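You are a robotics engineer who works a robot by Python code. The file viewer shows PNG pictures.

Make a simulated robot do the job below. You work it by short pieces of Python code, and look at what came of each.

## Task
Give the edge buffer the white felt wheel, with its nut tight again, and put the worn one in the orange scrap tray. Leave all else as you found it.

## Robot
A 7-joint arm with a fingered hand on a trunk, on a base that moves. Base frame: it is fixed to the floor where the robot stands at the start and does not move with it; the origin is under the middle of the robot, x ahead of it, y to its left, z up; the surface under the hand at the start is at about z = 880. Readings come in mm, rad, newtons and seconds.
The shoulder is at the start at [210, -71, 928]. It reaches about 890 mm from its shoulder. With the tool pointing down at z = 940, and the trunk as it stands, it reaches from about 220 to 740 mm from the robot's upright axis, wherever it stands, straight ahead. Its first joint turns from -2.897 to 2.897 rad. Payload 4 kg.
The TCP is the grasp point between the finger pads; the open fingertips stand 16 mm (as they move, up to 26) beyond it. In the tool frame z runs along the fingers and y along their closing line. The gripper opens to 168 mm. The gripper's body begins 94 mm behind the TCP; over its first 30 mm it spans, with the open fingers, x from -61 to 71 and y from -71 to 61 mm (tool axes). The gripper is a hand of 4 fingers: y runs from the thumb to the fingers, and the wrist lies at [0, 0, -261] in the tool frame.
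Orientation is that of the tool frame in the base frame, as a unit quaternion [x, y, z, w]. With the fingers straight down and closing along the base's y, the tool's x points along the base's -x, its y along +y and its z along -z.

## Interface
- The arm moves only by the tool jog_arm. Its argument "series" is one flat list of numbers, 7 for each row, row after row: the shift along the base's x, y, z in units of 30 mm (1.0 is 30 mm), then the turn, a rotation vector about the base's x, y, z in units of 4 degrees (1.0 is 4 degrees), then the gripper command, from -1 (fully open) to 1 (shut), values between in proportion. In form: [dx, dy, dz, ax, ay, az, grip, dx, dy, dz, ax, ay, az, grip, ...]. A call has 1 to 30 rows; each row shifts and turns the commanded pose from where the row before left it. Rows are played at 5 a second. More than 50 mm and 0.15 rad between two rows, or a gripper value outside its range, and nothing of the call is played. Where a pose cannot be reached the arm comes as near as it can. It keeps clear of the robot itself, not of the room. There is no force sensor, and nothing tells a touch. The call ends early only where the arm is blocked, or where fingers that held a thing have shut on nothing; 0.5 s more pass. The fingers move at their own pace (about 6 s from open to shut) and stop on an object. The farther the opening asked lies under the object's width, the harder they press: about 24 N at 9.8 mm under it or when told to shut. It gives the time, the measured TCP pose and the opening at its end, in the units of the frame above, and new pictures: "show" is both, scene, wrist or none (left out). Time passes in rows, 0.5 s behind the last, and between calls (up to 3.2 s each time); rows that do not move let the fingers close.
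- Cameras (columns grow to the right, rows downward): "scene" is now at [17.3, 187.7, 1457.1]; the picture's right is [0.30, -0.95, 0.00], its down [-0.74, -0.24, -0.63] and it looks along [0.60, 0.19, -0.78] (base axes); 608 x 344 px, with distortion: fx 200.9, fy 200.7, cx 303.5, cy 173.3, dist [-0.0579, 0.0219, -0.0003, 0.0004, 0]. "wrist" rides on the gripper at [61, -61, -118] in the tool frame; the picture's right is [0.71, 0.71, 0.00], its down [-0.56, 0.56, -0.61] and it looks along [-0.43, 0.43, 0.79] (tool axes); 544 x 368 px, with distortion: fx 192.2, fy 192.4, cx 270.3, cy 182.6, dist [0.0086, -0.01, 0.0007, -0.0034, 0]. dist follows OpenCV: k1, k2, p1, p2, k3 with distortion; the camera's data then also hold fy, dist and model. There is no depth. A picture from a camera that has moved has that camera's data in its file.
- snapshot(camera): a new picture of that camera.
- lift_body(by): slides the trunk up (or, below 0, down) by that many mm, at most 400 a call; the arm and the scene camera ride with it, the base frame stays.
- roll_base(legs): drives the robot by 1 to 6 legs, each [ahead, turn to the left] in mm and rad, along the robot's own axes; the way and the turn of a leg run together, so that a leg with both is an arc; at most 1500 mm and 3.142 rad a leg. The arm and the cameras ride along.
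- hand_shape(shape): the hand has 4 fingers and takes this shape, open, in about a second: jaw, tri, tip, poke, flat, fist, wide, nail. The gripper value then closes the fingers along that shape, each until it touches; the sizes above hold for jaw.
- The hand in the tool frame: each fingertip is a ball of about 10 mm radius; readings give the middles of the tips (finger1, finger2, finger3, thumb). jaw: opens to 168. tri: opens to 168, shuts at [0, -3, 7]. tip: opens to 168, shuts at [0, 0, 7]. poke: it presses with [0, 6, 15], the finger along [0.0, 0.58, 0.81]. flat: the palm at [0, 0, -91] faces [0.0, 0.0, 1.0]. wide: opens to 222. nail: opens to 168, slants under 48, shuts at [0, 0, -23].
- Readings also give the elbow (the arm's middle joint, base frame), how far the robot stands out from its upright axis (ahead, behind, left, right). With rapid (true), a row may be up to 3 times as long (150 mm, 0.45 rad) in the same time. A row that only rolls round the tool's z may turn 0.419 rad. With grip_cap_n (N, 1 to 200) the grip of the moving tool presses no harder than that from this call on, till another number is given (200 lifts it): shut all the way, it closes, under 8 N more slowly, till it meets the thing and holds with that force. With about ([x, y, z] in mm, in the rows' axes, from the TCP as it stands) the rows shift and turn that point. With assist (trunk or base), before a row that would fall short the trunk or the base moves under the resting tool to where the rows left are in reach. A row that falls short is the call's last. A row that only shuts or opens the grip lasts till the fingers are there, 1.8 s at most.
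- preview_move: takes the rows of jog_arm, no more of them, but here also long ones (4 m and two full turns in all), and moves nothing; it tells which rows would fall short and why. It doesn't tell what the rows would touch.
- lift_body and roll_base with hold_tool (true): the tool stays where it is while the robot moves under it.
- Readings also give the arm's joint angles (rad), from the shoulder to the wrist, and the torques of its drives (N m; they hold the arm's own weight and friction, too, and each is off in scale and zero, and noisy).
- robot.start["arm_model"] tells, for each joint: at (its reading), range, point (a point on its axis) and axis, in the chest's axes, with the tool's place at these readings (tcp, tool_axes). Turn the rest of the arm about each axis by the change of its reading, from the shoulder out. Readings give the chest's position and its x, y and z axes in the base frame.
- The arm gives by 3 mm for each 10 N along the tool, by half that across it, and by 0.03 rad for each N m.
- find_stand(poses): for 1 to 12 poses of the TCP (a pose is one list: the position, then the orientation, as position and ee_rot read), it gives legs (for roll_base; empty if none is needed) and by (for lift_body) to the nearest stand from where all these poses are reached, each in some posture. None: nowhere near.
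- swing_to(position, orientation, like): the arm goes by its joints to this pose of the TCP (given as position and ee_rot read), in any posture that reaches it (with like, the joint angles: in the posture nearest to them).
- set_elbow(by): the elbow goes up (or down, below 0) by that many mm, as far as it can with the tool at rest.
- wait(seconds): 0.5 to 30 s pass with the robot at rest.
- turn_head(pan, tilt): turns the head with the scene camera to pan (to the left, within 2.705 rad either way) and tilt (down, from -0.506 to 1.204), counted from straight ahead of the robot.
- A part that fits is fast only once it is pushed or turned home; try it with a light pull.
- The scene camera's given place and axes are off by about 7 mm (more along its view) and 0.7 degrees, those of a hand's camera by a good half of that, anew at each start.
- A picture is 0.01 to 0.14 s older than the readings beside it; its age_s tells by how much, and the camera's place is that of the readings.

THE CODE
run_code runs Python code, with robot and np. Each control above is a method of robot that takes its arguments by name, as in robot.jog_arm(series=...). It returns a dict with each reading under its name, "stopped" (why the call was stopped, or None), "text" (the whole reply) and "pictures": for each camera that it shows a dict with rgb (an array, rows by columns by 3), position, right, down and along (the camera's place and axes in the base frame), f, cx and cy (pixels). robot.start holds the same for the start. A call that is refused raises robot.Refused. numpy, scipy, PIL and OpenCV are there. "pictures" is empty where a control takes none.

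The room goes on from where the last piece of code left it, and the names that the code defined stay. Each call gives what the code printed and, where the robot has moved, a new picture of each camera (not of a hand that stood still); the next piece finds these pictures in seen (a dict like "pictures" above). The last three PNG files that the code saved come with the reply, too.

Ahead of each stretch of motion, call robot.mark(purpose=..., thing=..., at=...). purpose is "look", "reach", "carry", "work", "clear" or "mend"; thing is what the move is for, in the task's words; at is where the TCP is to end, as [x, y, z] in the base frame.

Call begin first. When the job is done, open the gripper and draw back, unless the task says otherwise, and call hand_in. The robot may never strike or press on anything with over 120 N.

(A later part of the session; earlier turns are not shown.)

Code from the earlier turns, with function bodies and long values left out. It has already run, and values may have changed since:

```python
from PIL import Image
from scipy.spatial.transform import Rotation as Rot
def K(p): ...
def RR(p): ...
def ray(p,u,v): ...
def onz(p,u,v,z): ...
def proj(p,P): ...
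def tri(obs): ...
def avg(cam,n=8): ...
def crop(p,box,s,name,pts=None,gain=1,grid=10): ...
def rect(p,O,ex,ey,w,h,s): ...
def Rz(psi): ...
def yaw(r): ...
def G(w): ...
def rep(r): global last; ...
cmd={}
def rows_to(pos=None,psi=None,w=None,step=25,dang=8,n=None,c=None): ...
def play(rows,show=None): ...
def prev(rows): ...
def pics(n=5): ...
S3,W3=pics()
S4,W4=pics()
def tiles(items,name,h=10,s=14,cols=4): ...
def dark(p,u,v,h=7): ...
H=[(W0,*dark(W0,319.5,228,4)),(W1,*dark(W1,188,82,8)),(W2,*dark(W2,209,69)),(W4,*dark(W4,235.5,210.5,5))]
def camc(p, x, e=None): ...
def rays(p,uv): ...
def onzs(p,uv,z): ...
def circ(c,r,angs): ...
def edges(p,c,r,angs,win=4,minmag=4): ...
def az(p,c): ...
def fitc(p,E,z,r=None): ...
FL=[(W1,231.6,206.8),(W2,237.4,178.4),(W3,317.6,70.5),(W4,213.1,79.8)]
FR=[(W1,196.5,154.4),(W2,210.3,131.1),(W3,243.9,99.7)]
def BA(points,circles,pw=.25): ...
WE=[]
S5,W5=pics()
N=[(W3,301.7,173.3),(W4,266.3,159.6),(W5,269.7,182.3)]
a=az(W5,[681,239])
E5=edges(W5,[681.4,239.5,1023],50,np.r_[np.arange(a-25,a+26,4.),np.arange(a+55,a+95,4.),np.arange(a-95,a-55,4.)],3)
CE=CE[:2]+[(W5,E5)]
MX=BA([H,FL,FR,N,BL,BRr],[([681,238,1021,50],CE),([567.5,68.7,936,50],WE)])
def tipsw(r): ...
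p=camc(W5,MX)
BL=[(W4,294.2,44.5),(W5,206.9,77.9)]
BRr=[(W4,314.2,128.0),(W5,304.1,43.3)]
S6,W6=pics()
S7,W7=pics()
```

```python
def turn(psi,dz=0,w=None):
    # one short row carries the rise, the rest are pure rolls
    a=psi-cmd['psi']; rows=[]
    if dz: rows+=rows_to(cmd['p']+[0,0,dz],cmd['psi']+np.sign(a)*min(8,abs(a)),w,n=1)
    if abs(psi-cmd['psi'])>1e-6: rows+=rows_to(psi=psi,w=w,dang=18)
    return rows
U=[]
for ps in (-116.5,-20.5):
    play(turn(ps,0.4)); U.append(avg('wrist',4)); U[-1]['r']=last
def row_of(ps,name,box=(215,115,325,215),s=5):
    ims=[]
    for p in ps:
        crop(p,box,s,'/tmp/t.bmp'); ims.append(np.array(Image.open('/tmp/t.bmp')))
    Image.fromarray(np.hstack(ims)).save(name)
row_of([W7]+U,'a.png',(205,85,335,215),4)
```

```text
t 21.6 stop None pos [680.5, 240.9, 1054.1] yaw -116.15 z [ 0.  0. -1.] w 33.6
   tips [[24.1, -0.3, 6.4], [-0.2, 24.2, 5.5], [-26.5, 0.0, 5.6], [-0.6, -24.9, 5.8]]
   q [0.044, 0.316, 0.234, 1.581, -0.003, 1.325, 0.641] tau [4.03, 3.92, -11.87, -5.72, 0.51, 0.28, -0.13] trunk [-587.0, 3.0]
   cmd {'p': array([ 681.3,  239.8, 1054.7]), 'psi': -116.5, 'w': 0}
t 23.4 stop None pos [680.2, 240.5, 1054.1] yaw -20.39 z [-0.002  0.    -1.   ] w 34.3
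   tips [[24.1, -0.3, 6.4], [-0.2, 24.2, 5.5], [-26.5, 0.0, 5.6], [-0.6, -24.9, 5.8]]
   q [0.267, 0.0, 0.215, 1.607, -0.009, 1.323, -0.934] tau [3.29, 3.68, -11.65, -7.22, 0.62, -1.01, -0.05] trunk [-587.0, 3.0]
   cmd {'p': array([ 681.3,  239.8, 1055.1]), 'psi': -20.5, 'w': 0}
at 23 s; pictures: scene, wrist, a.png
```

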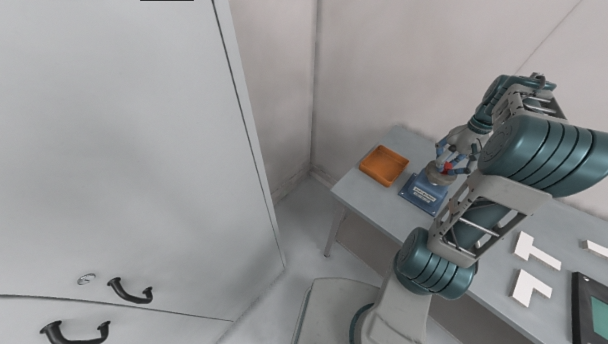

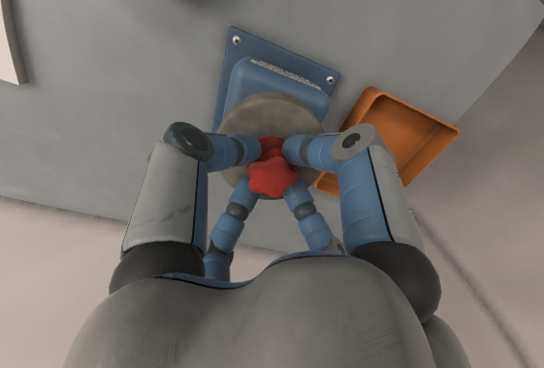

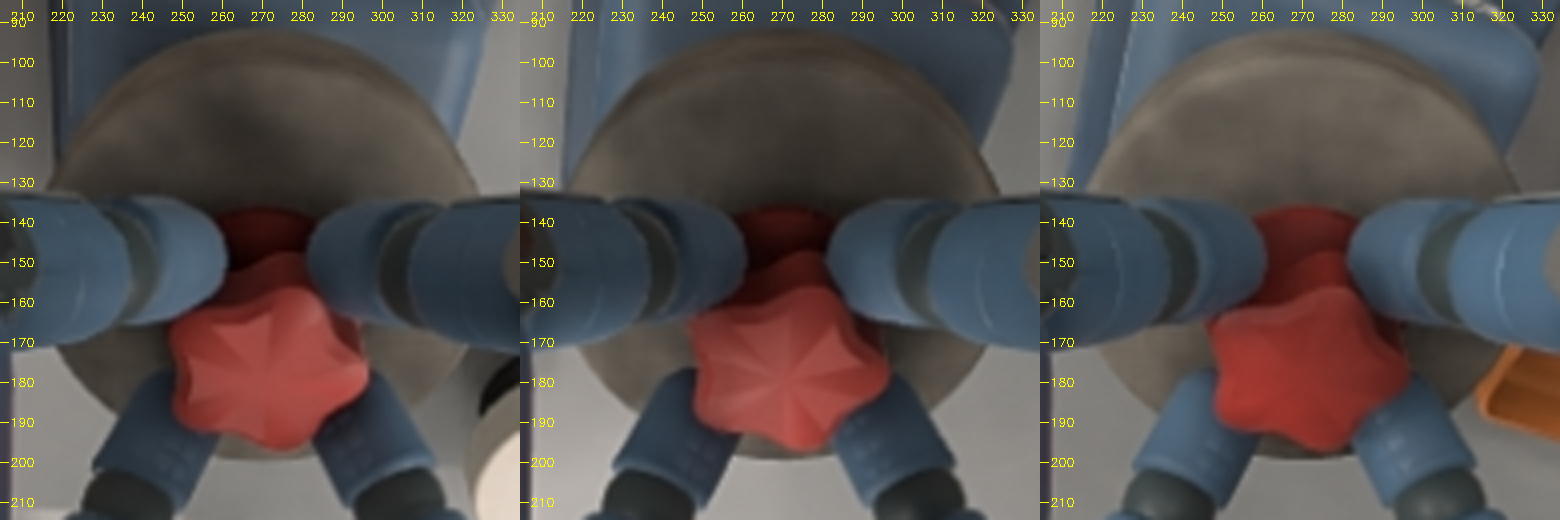

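```python
rows=rows_to([680.6,240.6,1058.0],-12.5,n=1)+turn(87.5)
play(rows); U.append(avg('wrist',4)); U[-1]['r']=last
row_of([W7]+U[-2:],'a.png',(205,85,335,215),4)
```

```text
t 25.3 stop None pos [679.8, 239.5, 1055.3] yaw 87.41 z [-0.004 -0.001 -1.   ] w 33.9
   tips [[24.1, -0.3, 6.4], [-0.2, 24.2, 5.5], [-26.5, 0.0, 5.6], [-0.6, -24.9, 5.8]]
   q [0.518, -0.36, 0.243, 1.566, -0.002, 1.337, -2.716] tau [0.45, 2.07, -14.28, -8.0, -0.14, -0.21, -0.05] trunk [-587.0, 3.0]
   cmd {'p': array([ 680.6,  240.6, 1058. ]), 'psi': 87.5, 'w': 0}
at 25 s; pictures: scene, wrist, a.png
```

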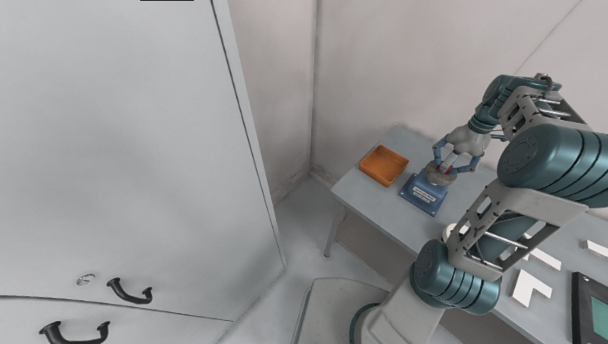

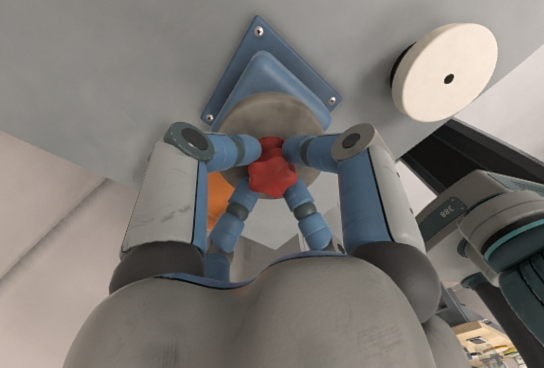

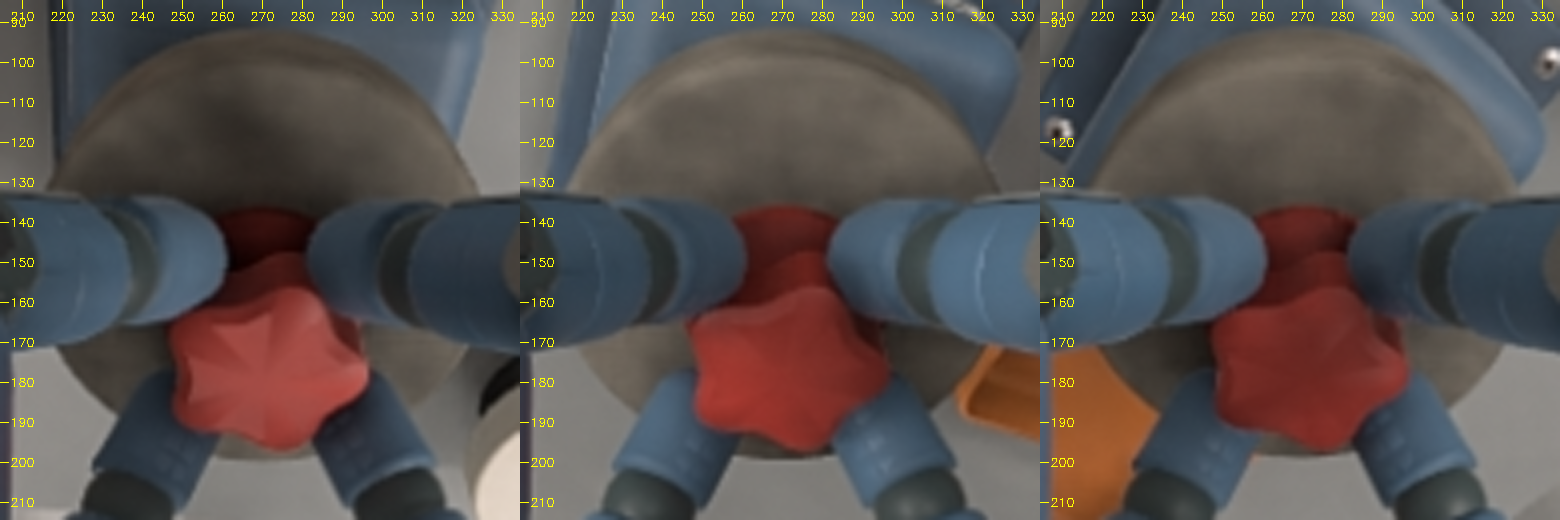

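```python
play(rows_to([680.7,240.1,1056.0],w=58,n=1)+rows_to(w=58,n=4))
Wa=avg('wrist',4); Wa['r']=last
if last['grip_width']>50:
    play(turn(-236.5))
    Wb=avg('wrist',4); Wb['r']=last
    play(rows_to(w=0,n=1)+rows_to(n=2))
    Wc=avg('wrist',4); Wc['r']=last
    row_of([Wa,Wb,Wc],'a.png',(205,85,335,215),4)
```

```text
t 26.5 stop None pos [679.5, 239.0, 1055.7] yaw 87.16 z [-0.001 -0.001 -1.   ] w 58.7
   tips [[38.2, 0.3, 6.6], [-0.4, 38.2, 7.2], [-37.8, 0.4, 7.1], [-0.5, -38.0, 6.3]]
   q [0.518, -0.361, 0.241, 1.567, 0.002, 1.335, -2.716] tau [0.53, 1.82, -11.71, -6.07, -0.07, 0.03, -0.06] trunk [-587.0, 3.0]
   cmd {'p': array([ 680.7,  240.1, 1056. ]), 'psi': 87.5, 'w': 58}
t 30.6 stop None pos [681.3, 238.4, 1055.2] yaw 123.18 z [ 0.002  0.004 -1.   ] w 58.7
   tips [[38.2, 0.3, 6.6], [0.3, 39.4, 6.4], [-37.8, 0.4, 7.1], [-0.5, -38.0, 6.3]]
   q [-0.18, 0.632, 0.3, 1.487, -0.014, 1.354, 2.662] tau [0.47, 1.36, -12.41, -6.4, -0.04, 0.1, -0.08] trunk [-587.0, 3.0]
   cmd {'p': array([ 680.7,  240.1, 1056. ]), 'psi': -236.5, 'w': 58}
t 32.6 stop None pos [680.0, 240.0, 1056.0] yaw 123.44 z [-0.004  0.    -1.   ] w 36.0
   tips [[24.3, -0.3, 5.9], [0.0, 24.1, 5.8], [-25.8, -0.9, 6.0], [-1.0, -25.9, 5.2]]
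   q [-0.178, 0.628, 0.302, 1.485, -0.012, 1.356, 2.656] tau [1.06, 2.12, -13.2, -6.92, -0.03, -0.21, -0.05] trunk [-587.0, 3.0]
   cmd {'p': array([ 680.7,  240.1, 1056. ]), 'psi': -236.5, 'w': 0}
at 33 s; pictures: scene, wrist, a.png
```

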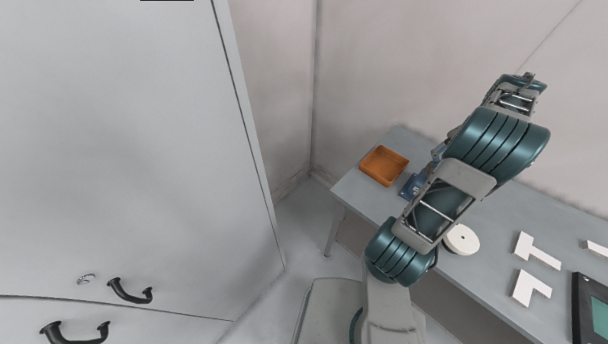

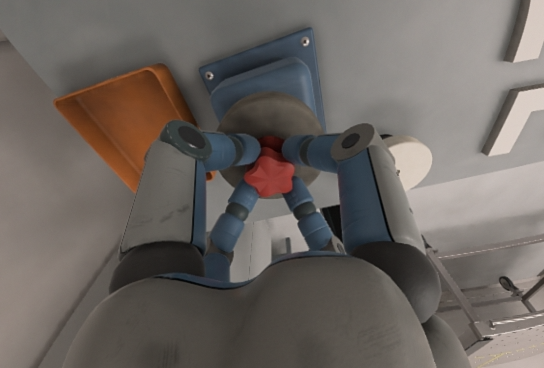

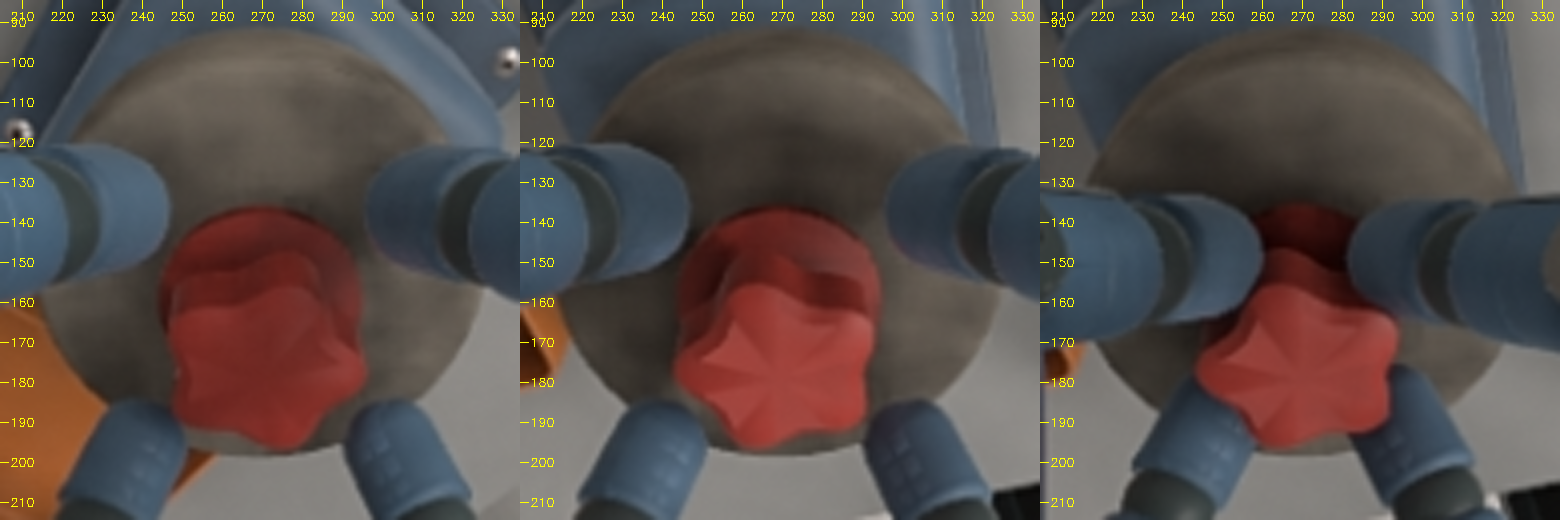

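```python
def wp(n=4):
    w=avg('wrist',n); w['r']=last; return w
V=[]
play(turn(-74.5,2.5)); V.append(wp())
play(turn(87.5,2.0)); V.append(wp())
row_of([Wc]+V,'a.png',(205,85,335,215),4)
```

```text
t 35.2 stop None pos [681.2, 240.9, 1055.7] yaw -74.15 z [-0.002 -0.006 -1.   ] w 36.0
   tips [[24.3, -0.3, 5.9], [0.0, 24.1, 5.8], [-25.8, -0.9, 6.0], [0.2, -24.6, 5.2]]
   q [0.155, 0.15, 0.216, 1.599, 0.017, 1.326, -0.061] tau [2.46, 3.01, -13.53, -7.92, 0.44, 0.37, -0.13] trunk [-587.0, 3.0]
   cmd {'p': array([ 680.7,  240.1, 1058.5]), 'psi': -74.5, 'w': 0}
t 37.6 stop None pos [680.5, 238.8, 1056.4] yaw 87.73 z [-0.007 -0.001 -1.   ] w 35.9
   tips [[24.3, -0.3, 5.9], [0.0, 24.1, 5.8], [-25.8, -0.9, 6.0], [0.2, -24.6, 5.2]]
   q [0.532, -0.379, 0.244, 1.559, -0.003, 1.344, -2.712] tau [1.07, 1.92, -16.27, -9.45, 0.01, -0.29, -0.1] trunk [-587.0, 3.0]
   cmd {'p': array([ 680.7,  240.1, 1060.5]), 'psi': 87.5, 'w': 0}
at 38 s; pictures: scene, wrist, a.png
```

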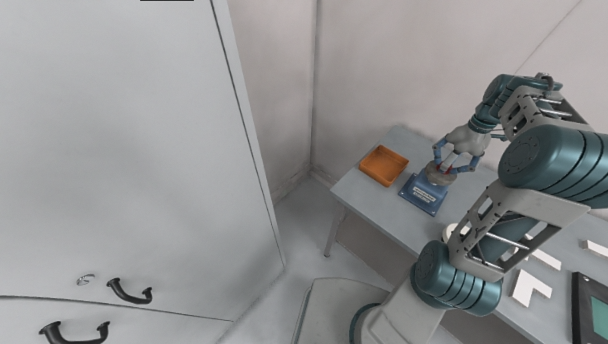

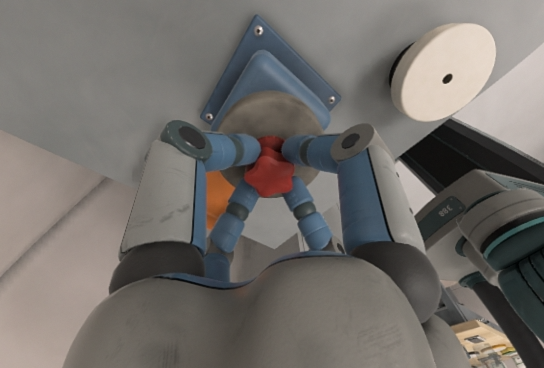

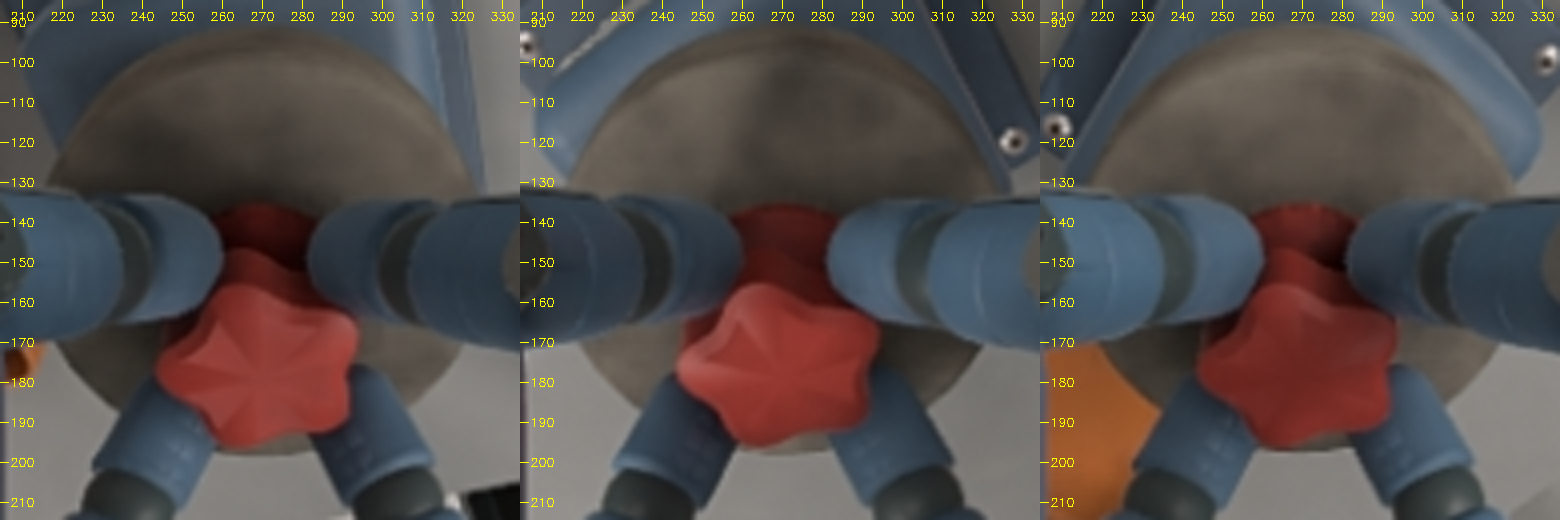

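```python
C=np.array([680.8,239.9])
def stroke(zg):
    out=[]
    play(rows_to([*C,zg],w=56,n=1)+rows_to(n=2))
    assert last['grip_width']>50
    play(turn(-236.5)); out.append(wp())
    play(rows_to(w=0,n=1)); assert last['grip_width']<40
    play(turn(-74.5,2.0)); out.append(wp())
    if last['position'][2]>zg+1.5 and last['joint torques'][3]>-6.8: print('maybe free'); return out
    play(turn(87.5,1.8)); out.append(wp())
    return out
V3=stroke(1057.5)
row_of(V3,'a.png',(205,85,335,215),4)
```

```text
t 38.6 stop None pos [682.5, 239.3, 1058.8] yaw 87.41 z [-0.001 -0.001 -1.   ] w 56.8
   tips [[36.5, 0.1, 5.7], [0.0, 38.7, 6.2], [-38.2, -0.4, 7.4], [0.3, -38.0, 6.4]]
   q [0.532, -0.379, 0.244, 1.555, -0.002, 1.34, -2.712] tau [0.47, 1.71, -12.02, -5.94, 0.02, 0.03, -0.04] trunk [-587.0, 3.0]
   cmd {'p': array([ 680.8,  239.9, 1057.5]), 'psi': 87.5, 'w': 56}
t 42.7 stop None pos [680.0, 238.6, 1056.7] yaw 123.54 z [-0.003  0.006 -1.   ] w 56.6
   tips [[36.5, 0.1, 5.7], [-0.1, 37.8, 6.0], [-38.2, -0.4, 7.4], [0.3, -38.0, 6.4]]
   q [-0.19, 0.648, 0.304, 1.477, -0.019, 1.363, 2.656] tau [0.84, 1.53, -12.46, -6.49, -0.02, -0.02, -0.12] trunk [-587.0, 3.0]
   cmd {'p': array([ 680.8,  239.9, 1057.5]), 'psi': -236.5, 'w': 56}
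t 45.0 stop None pos [680.0, 241.1, 1056.4] yaw 123.69 z [-0.004  0.005 -1.   ] w 36.5
   tips [[24.2, -0.4, 5.0], [-0.3, 24.0, 6.1], [-27.3, 0.3, 5.7], [0.1, -25.8, 5.8]]
   q [-0.188, 0.646, 0.305, 1.477, -0.017, 1.363, 2.653] tau [0.57, 0.99, -14.19, -7.9, -0.18, 0.11, -0.05] trunk [-587.0, 3.0]
   cmd {'p': array([ 680.8,  239.9, 1057.5]), 'psi': -236.5, 'w': 0}
t 47.5 stop None pos [680.3, 242.1, 1057.6] yaw -74.06 z [-0.002  0.001 -1.   ] w 36.0
   tips [[24.2, -0.4, 5.0], [-0.3, 24.0, 6.1], [-26.7, 0.0, 5.6], [0.1, -25.8, 5.8]]
   q [0.143, 0.175, 0.22, 1.59, -0.005, 1.333, -0.054] tau [2.29, 2.92, -14.95, -8.43, 0.36, -0.01, -0.11] trunk [-587.0, 3.0]
   cmd {'p': array([ 680.8,  239.9, 1059.5]), 'psi': -74.5, 'w': 0}
t 50.0 stop None pos [681.1, 239.9, 1057.6] yaw 87.73 z [-0.004  0.001 -1.   ] w 36.4
   tips [[24.2, -0.4, 5.0], [-0.3, 24.0, 6.1], [-26.7, 0.0, 5.6], [0.1, -25.8, 5.8]]
   q [0.525, -0.365, 0.239, 1.562, -0.014, 1.344, -2.709] tau [1.53, 3.04, -16.21, -10.3, 0.1, -0.52, -0.09] trunk [-587.0, 3.0]
   cmd {'p': array([ 680.8,  239.9, 1061.3]), 'psi': 87.5, 'w': 0}
at 50 s; pictures: scene, wrist, a.png
```

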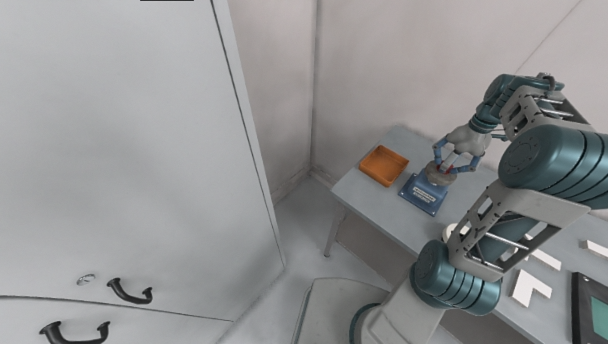

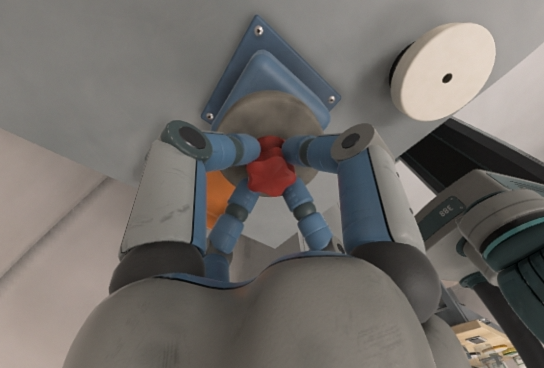

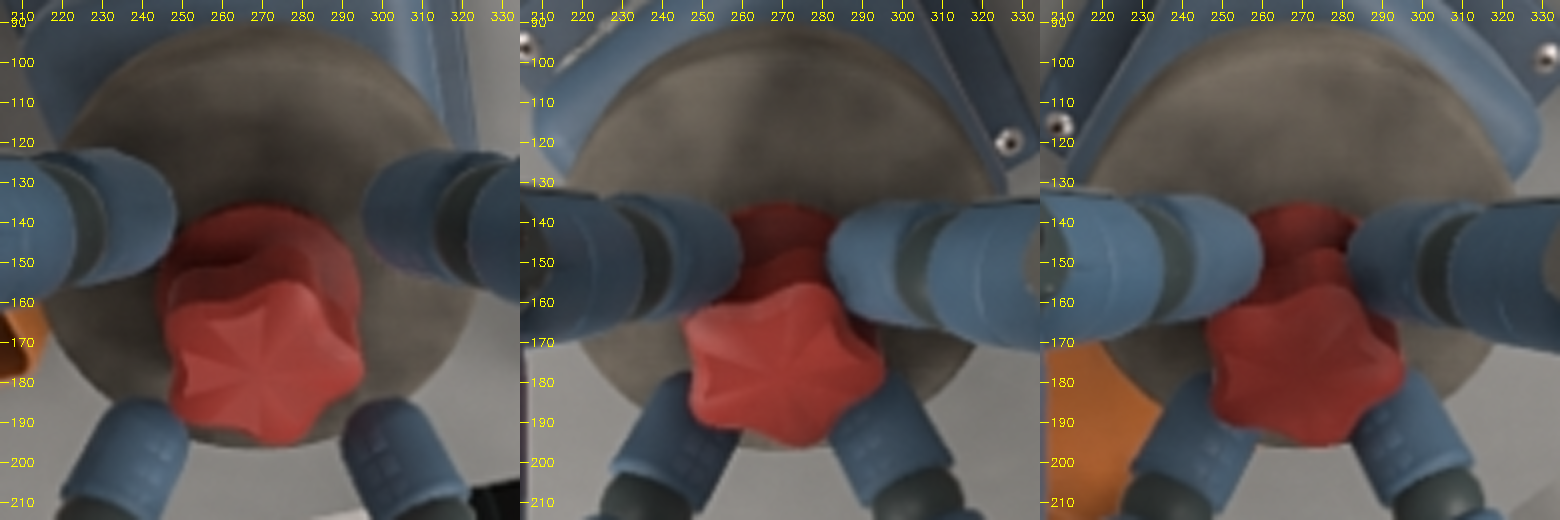

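```python
def redmask(p):
    a=p['rgb'].astype(float); return (a[...,0]-a[...,1])/(a[...,0]+a[...,1]+1)
def nutrows(p):
    m=redmask(p); col=m[125:150,266:274].mean(1); th=(col[:4].mean()+col[14:18].mean())/2
    i=np.argmax(col>th); return 125+i-1+(th-col[i-1])/(col[i]-col[i-1])
def wheelrow(p):
    a=p['rgb'].astype(float); m=(a[...,0]-a[...,2])/(a[...,0]+a[...,2]); col=m[84:100,266:274].mean(1); th=(col[:3].mean()+col[-4:].mean())/2
    i=np.argmax(col>th); return 84+i-1+(th-col[i-1])/(col[i]-col[i-1])
for p in [W5,W6,W7]+U+[Wa,Wb,Wc]+V+V3: print(p['r']['position'],'%.0f %.2f %.2f %.2f'%(yaw(p['r']),nutrows(p),wheelrow(p),nutrows(p)-wheelrow(p)))
row_of([U[-1],V3[-1]],'a.png',(205,85,335,215),6)
S8=avg('scene',8); crop(S8,(400,130,480,215),11,'b.png')
```

```text
code19:8: RuntimeWarning: invalid value encountered in divide
  a=p['rgb'].astype(float); m=(a[...,0]-a[...,2])/(a[...,0]+a[...,2]); col=m[84:100,266:274].mean(1); th=(col[:3].mean()+col[-4:].mean())/2
[682.2, 239.2, 1050.5] 123 138.67 93.94 44.73
[681.5, 239.7, 1053.0] 124 136.15 91.82 44.34
[681.8, 240.0, 1052.9] 147 136.22 91.63 44.59
[680.5, 240.9, 1054.1] -116 135.66 91.38 44.28
[680.2, 240.5, 1054.1] -20 135.88 91.60 44.28
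[679.8, 239.5, 1055.3] 87 136.03 91.09 44.94
[679.5, 239.0, 1055.7] 87 136.01 91.35 44.66
[681.3, 238.4, 1055.2] 123 135.52 91.15 44.37
[680.0, 240.0, 1056.0] 123 135.31 90.76 44.55
[681.2, 240.9, 1055.7] -74 135.32 90.07 45.25
[680.5, 238.8, 1056.4] 88 135.37 89.99 45.37
[680.0, 238.6, 1056.7] 124 134.50 89.73 44.78
[680.3, 242.1, 1057.6] -74 134.96 89.95 45.01
[681.1, 239.9, 1057.6] 88 135.19 89.68 45.50
at 50 s; pictures: a.png, b.png
```

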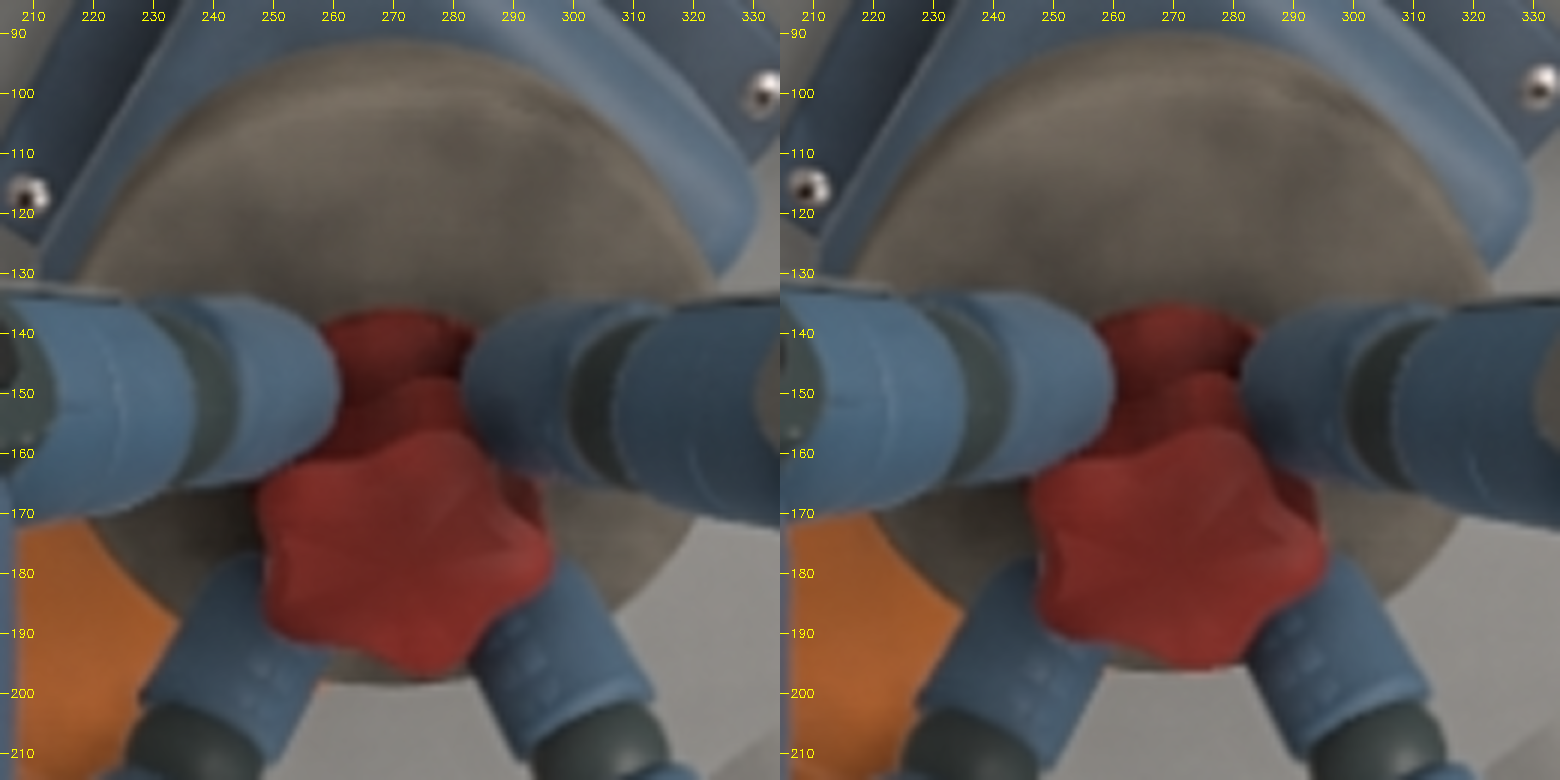

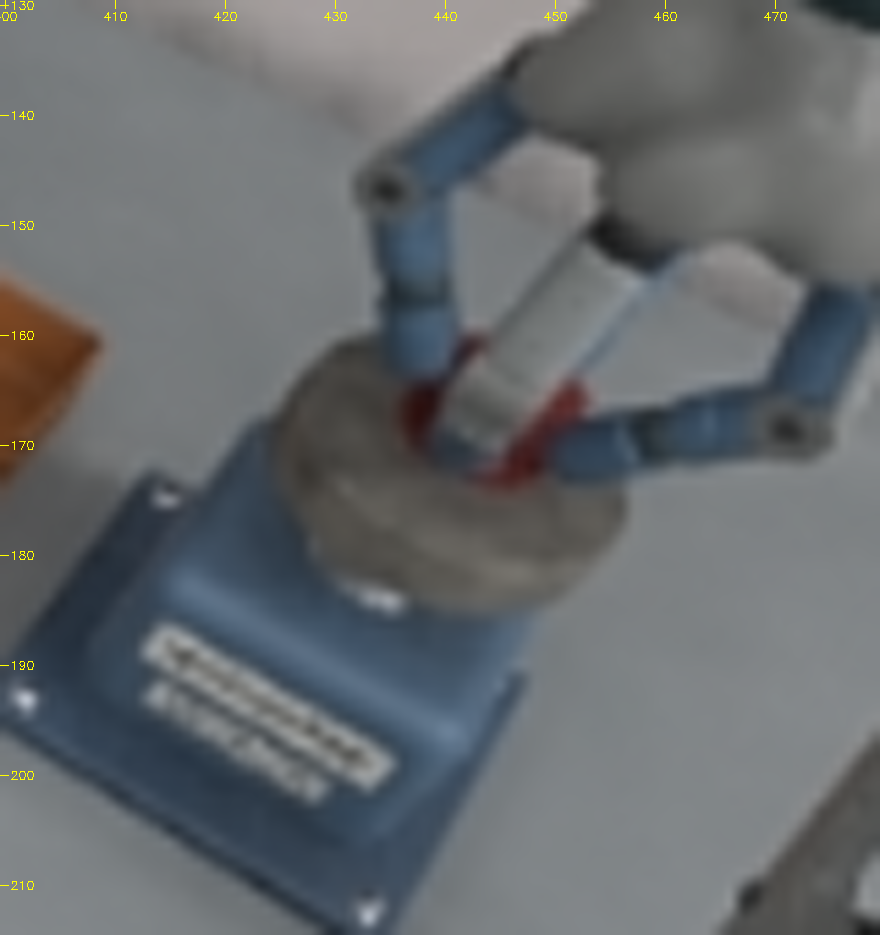

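```python
V4=stroke(1058.3)
row_of(V4,'a.png',(205,85,335,215),4)
```

```text
t 51.6 stop None pos [681.1, 239.7, 1057.3] yaw 87.57 z [-0.004  0.002 -1.   ] w 58.5
   tips [[36.8, -0.3, 6.4], [-0.1, 38.2, 6.3], [-37.8, 0.1, 6.2], [-0.6, -36.8, 5.3]]
   q [0.525, -0.363, 0.241, 1.56, -0.012, 1.34, -2.71] tau [0.61, 1.73, -11.69, -5.75, -0.05, -0.01, -0.03] trunk [-587.0, 3.0]
   cmd {'p': array([ 680.8,  239.9, 1058.3]), 'psi': 87.5, 'w': 56}
t 55.7 stop None pos [680.3, 239.0, 1057.8] yaw 123.38 z [ 0.002  0.004 -1.   ] w 58.6
   tips [[36.8, -0.3, 6.4], [-0.1, 38.2, 6.3], [-37.8, 0.1, 6.2], [0.6, -37.9, 6.1]]
   q [-0.176, 0.627, 0.297, 1.485, -0.014, 1.358, 2.662] tau [0.97, 2.04, -12.29, -6.25, -0.15, 0.11, -0.05] trunk [-587.0, 3.0]
   cmd {'p': array([ 680.8,  239.9, 1058.3]), 'psi': -236.5, 'w': 56}
t 57.4 stop None pos [680.6, 240.1, 1057.5] yaw 123.64 z [-0.002  0.001 -1.   ] w 36.9
   tips [[23.8, -0.4, 5.9], [0.5, 24.6, 5.9], [-25.2, -0.1, 6.3], [-0.2, -25.5, 5.2]]
   q [-0.176, 0.625, 0.298, 1.487, -0.012, 1.358, 2.656] tau [0.54, 1.77, -12.76, -6.94, -0.01, 0.07, -0.12] trunk [-587.0, 3.0]
   cmd {'p': array([ 680.8,  239.9, 1058.3]), 'psi': -236.5, 'w': 0}
t 60.0 stop None pos [680.1, 242.4, 1058.8] yaw -74.15 z [-0.001 -0.004 -1.   ] w 36.9
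   tips [[24.6, -0.7, 6.7], [0.5, 24.6, 5.9], [-25.2, -0.1, 6.3], [-0.2, -25.5, 5.2]]
   q [0.129, 0.19, 0.22, 1.587, 0.01, 1.337, -0.068] tau [2.29, 3.41, -13.44, -7.88, 0.42, 0.14, -0.13] trunk [-587.0, 3.0]
   cmd {'p': array([ 680.8,  239.9, 1060.3]), 'psi': -74.5, 'w': 0}
t 62.5 stop None pos [680.2, 240.5, 1058.3] yaw 87.73 z [-0.003  0.    -1.   ] w 36.7
   tips [[24.3, 0.1, 6.0], [0.5, 24.6, 5.9], [-25.2, -0.1, 6.3], [-0.2, -25.5, 5.2]]
   q [0.515, -0.354, 0.236, 1.562, -0.012, 1.346, -2.717] tau [2.44, 3.43, -15.64, -9.64, 0.32, -0.22, -0.05] trunk [-587.0, 3.0]
   cmd {'p': array([ 680.8,  239.9, 1062.1]), 'psi': 87.5, 'w': 0}
at 62 s; pictures: scene, wrist, a.png
```

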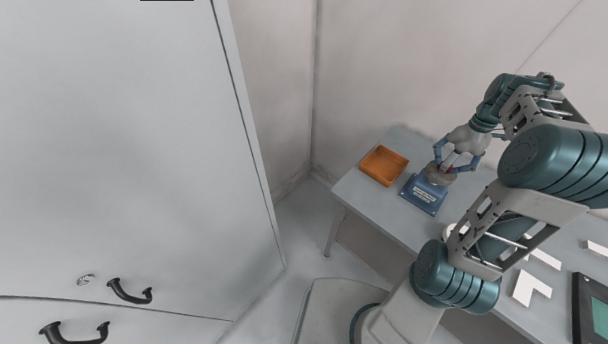

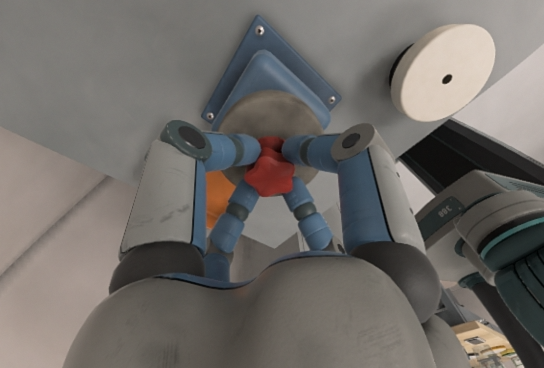

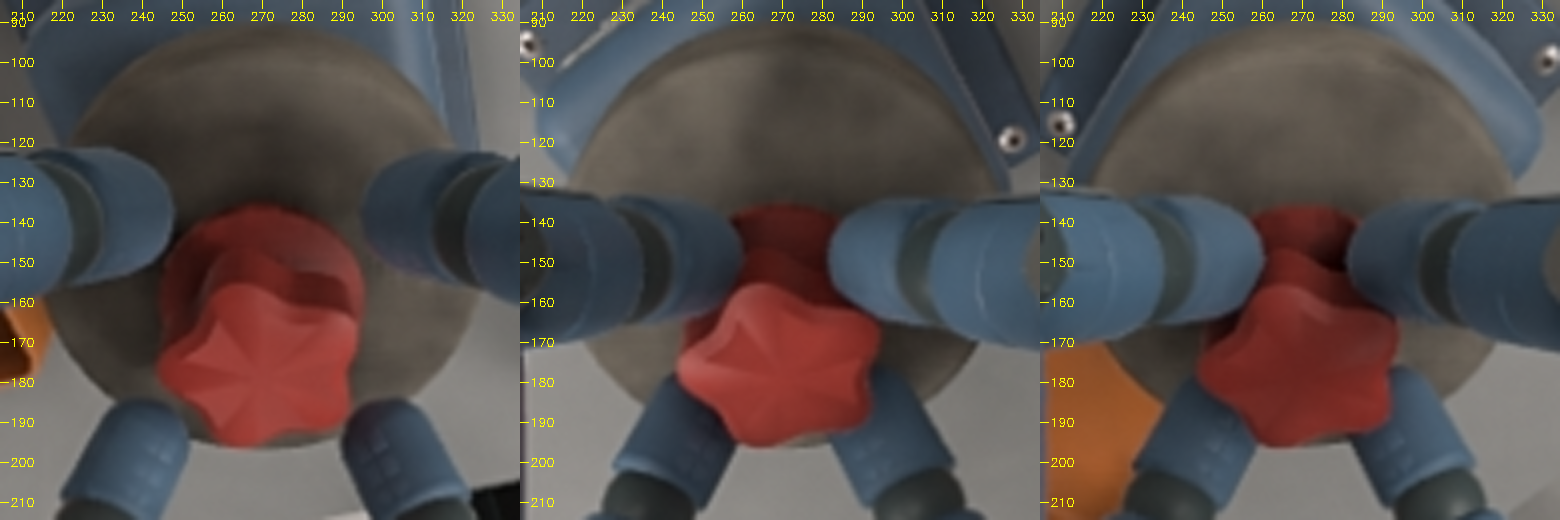

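```python
V5=stroke(1059.4)
row_of(V5,'a.png',(205,85,335,215),4)
```

```text
t 63.5 stop None pos [682.1, 239.5, 1060.0] yaw 87.41 z [-0.001  0.001 -1.   ] w 56.0
   tips [[36.7, 0.4, 6.6], [0.4, 36.7, 6.0], [-37.2, -0.1, 6.5], [-0.8, -37.3, 6.8]]
   q [0.515, -0.351, 0.237, 1.559, -0.01, 1.344, -2.714] tau [0.22, 1.8, -11.37, -5.94, -0.02, 0.09, -0.03] trunk [-587.0, 3.0]
   cmd {'p': array([ 680.8,  239.9, 1059.4]), 'psi': 87.5, 'w': 56}
t 67.6 stop None pos [680.2, 239.7, 1059.7] yaw 123.03 z [ 0.     0.004 -1.   ] w 57.2
   tips [[36.7, 0.4, 6.6], [0.4, 36.7, 6.0], [-37.2, -0.1, 6.5], [0.4, -38.5, 6.5]]
   q [-0.182, 0.635, 0.3, 1.473, -0.019, 1.368, 2.667] tau [0.01, 2.06, -12.17, -6.54, -0.01, 0.02, -0.05] trunk [-587.0, 3.0]
   cmd {'p': array([ 680.8,  239.9, 1059.4]), 'psi': -236.5, 'w': 56}
t 69.5 stop None pos [680.3, 240.0, 1059.2] yaw 123.28 z [ 0.     0.004 -1.   ] w 35.3
   tips [[23.8, 0.1, 6.0], [0.1, 24.2, 6.3], [-26.0, 0.1, 5.7], [0.0, -26.1, 6.2]]
   q [-0.182, 0.635, 0.3, 1.475, -0.017, 1.367, 2.662] tau [0.39, 1.8, -12.92, -6.57, 0.02, 0.1, -0.07] trunk [-587.0, 3.0]
   cmd {'p': array([ 680.8,  239.9, 1059.4]), 'psi': -236.5, 'w': 0}
t 72.1 stop None pos [680.4, 241.0, 1061.8] yaw -74.15 z [ 0.002 -0.004 -1.   ] w 35.3
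   tips [[23.8, 0.1, 6.0], [0.1, 24.2, 6.3], [-26.0, 0.1, 5.7], [-0.8, -24.9, 6.9]]
   q [0.152, 0.157, 0.213, 1.585, 0.012, 1.342, -0.061] tau [2.76, 3.45, -11.22, -6.46, 0.37, 0.4, 0.0] trunk [-587.0, 3.0]
   cmd {'p': array([ 680.8,  239.9, 1061.4]), 'psi': -74.5, 'w': 0}
maybe free
at 72 s; pictures: scene, wrist, a.png
```

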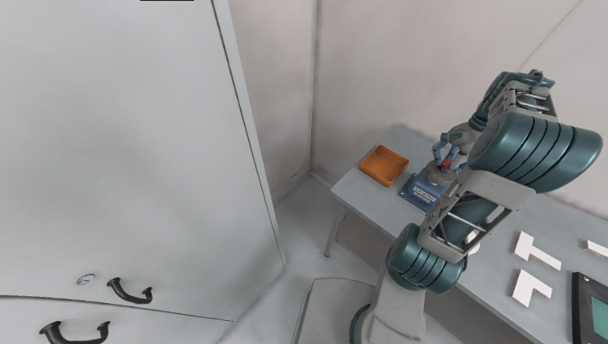

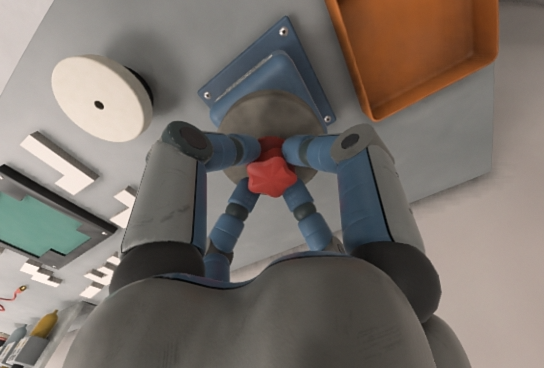

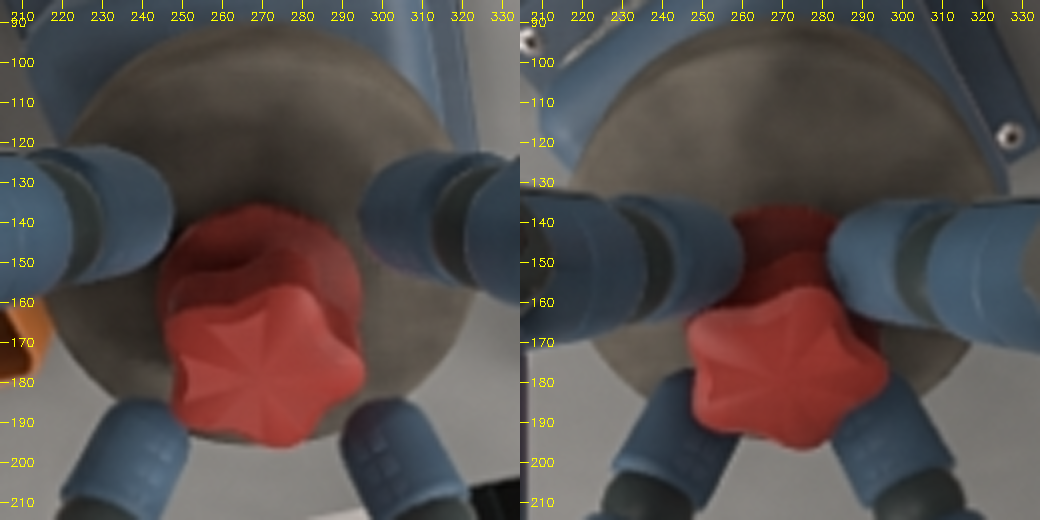

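```python
robot.mark(purpose='carry',thing='nut of the edge buffer',at=[525,260,909])
play(rows_to([*C,1066],-66.5,n=1)); X1=wp()
if last['position'][2]>1064.3:
    play(rows_to([*C,1098],step=11)); S9,X2=pics()
    row_of([X1,X2],'a.png',(205,65,335,215),6)
    crop(S9,(400,120,490,215),10,'b.png')
```

```text
t 72.8 stop None pos [680.4, 240.5, 1064.3] yaw -66.17 z [ 0.002 -0.001 -1.   ] w 35.2
   tips [[23.8, 0.1, 6.0], [0.1, 24.2, 6.3], [-26.0, 0.1, 5.7], [-0.8, -24.9, 6.9]]
   q [0.171, 0.133, 0.209, 1.574, 0.002, 1.354, -0.183] tau [2.27, 2.74, -11.75, -6.73, 0.19, 0.16, -0.01] trunk [-587.0, 3.0]
   cmd {'p': array([ 680.8,  239.9, 1066. ]), 'psi': -66.5, 'w': 0}
at 73 s; pictures: scene, wrist
```

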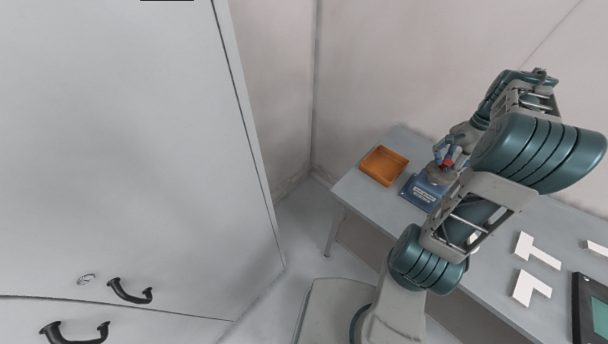

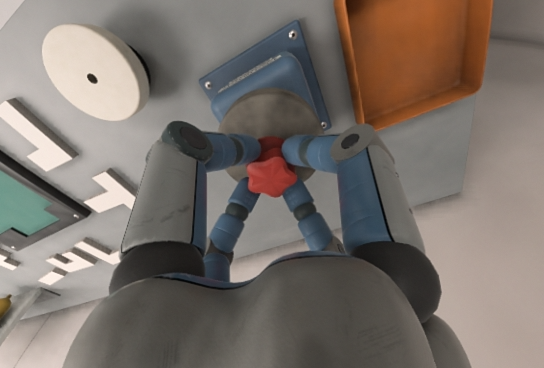

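```python
play(rows_to([*C,1098],step=11)); S9,X2=pics()
row_of([X1,X2],'a.png',(205,65,335,215),6)
crop(S9,(400,120,490,215),10,'b.png')
c=dict(cmd); prev(rows_to([560,255,1085],c=c)+rows_to([528,260,1040],c=c)+rows_to([525,260,912],c=c))
```

```text
t 74.0 stop None pos [681.4, 238.7, 1096.4] yaw -66.59 z [ 0.002 -0.001 -1.   ] w 35.2
   tips [[23.8, 0.1, 6.0], [0.1, 24.2, 6.3], [-26.0, 0.1, 5.7], [-0.8, -24.9, 6.9]]
   q [0.176, 0.126, 0.202, 1.475, 0.019, 1.463, -0.19] tau [0.75, 1.72, -11.05, -6.54, -0.02, 0.24, -0.08] trunk [-587.0, 3.0]
   cmd {'p': array([ 680.8,  239.9, 1098. ]), 'psi': -66.5, 'w': 0}
every row is in reach
fingertips at the last pose, as now bent (base frame): [[516.0, 281.0, 906.0], [548.0, 269.0, 906.0], [535.0, 235.0, 906.0], [502.0, 249.0, 906.0]]
at 74 s; pictures: scene, wrist, a.png, b.png
```

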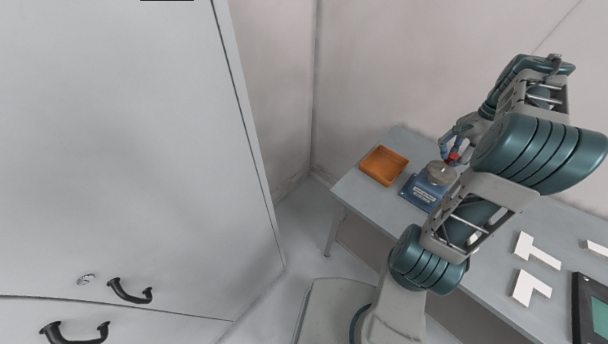

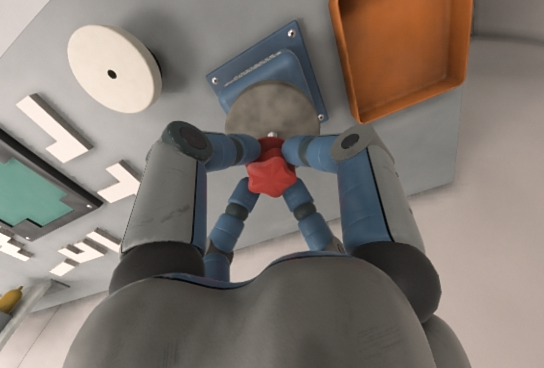

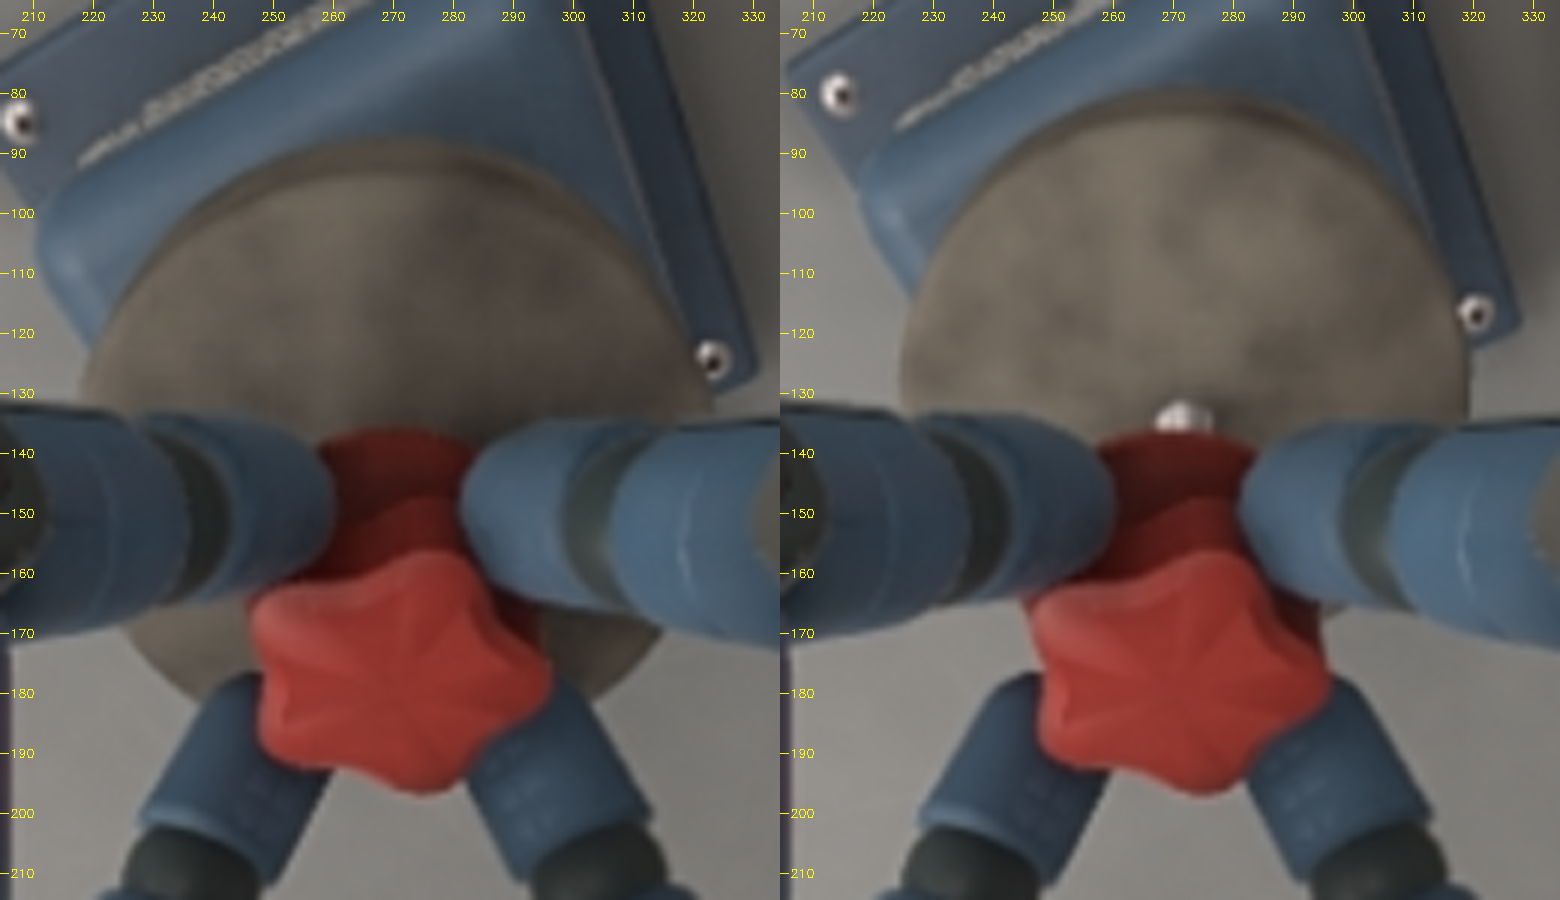

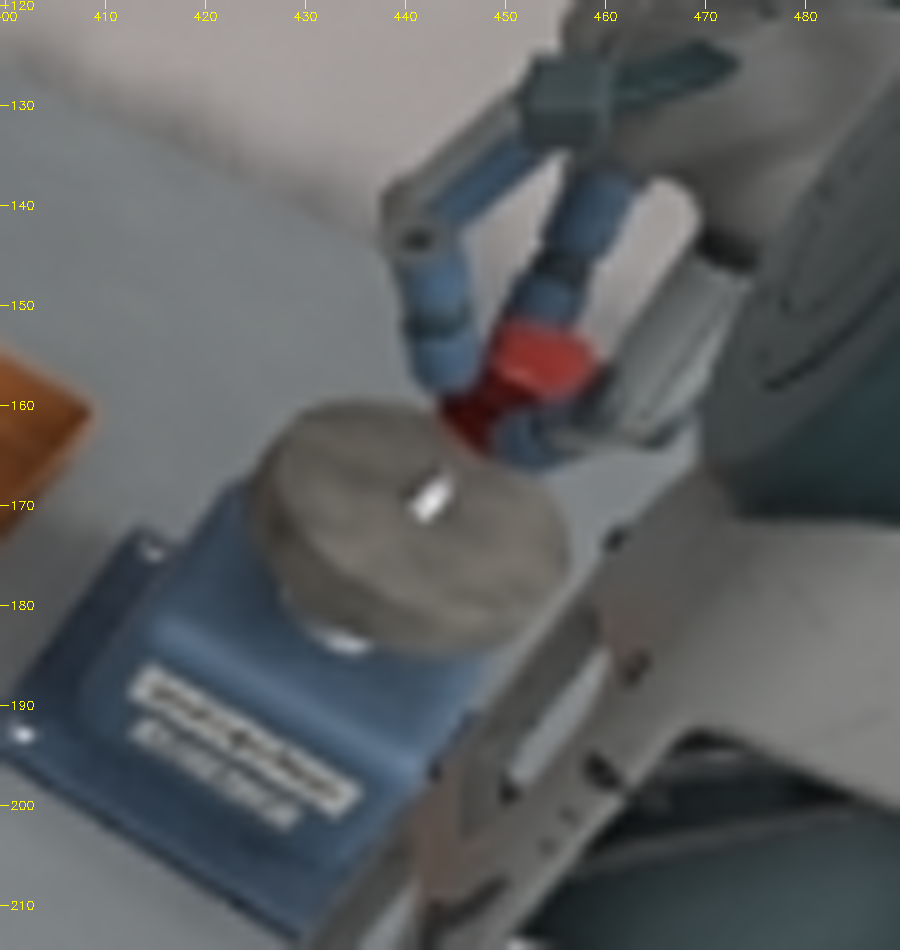

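```python
play(rows_to([600,248,1094])+rows_to([555,252,1072])+rows_to([530,255,1025])+rows_to([525,255,940])+rows_to([525,255,914],step=13))
S10,X3=pics()
crop(X3,(0,0,544,368),2,'a.png',grid=20)
crop(S10,(360,150,470,260),9,'b.png')
```

```text
t 77.7 stop None pos [526.6, 252.3, 915.2] yaw -66.59 z [ 0.002 -0.001 -1.   ] w 35.6
   tips [[23.8, 0.1, 6.0], [0.1, 24.2, 6.3], [-26.0, 0.1, 5.7], [-0.8, -24.9, 6.9]]
   q [0.017, 0.19, -0.061, 2.48, 0.003, 0.721, -0.079] tau [0.58, 2.09, -6.41, -4.17, -0.14, 0.21, -0.05] trunk [-587.0, 3.0]
   cmd {'p': array([525., 255., 914.]), 'psi': -66.5, 'w': 0}
at 78 s; pictures: scene, wrist, a.png, b.png
```

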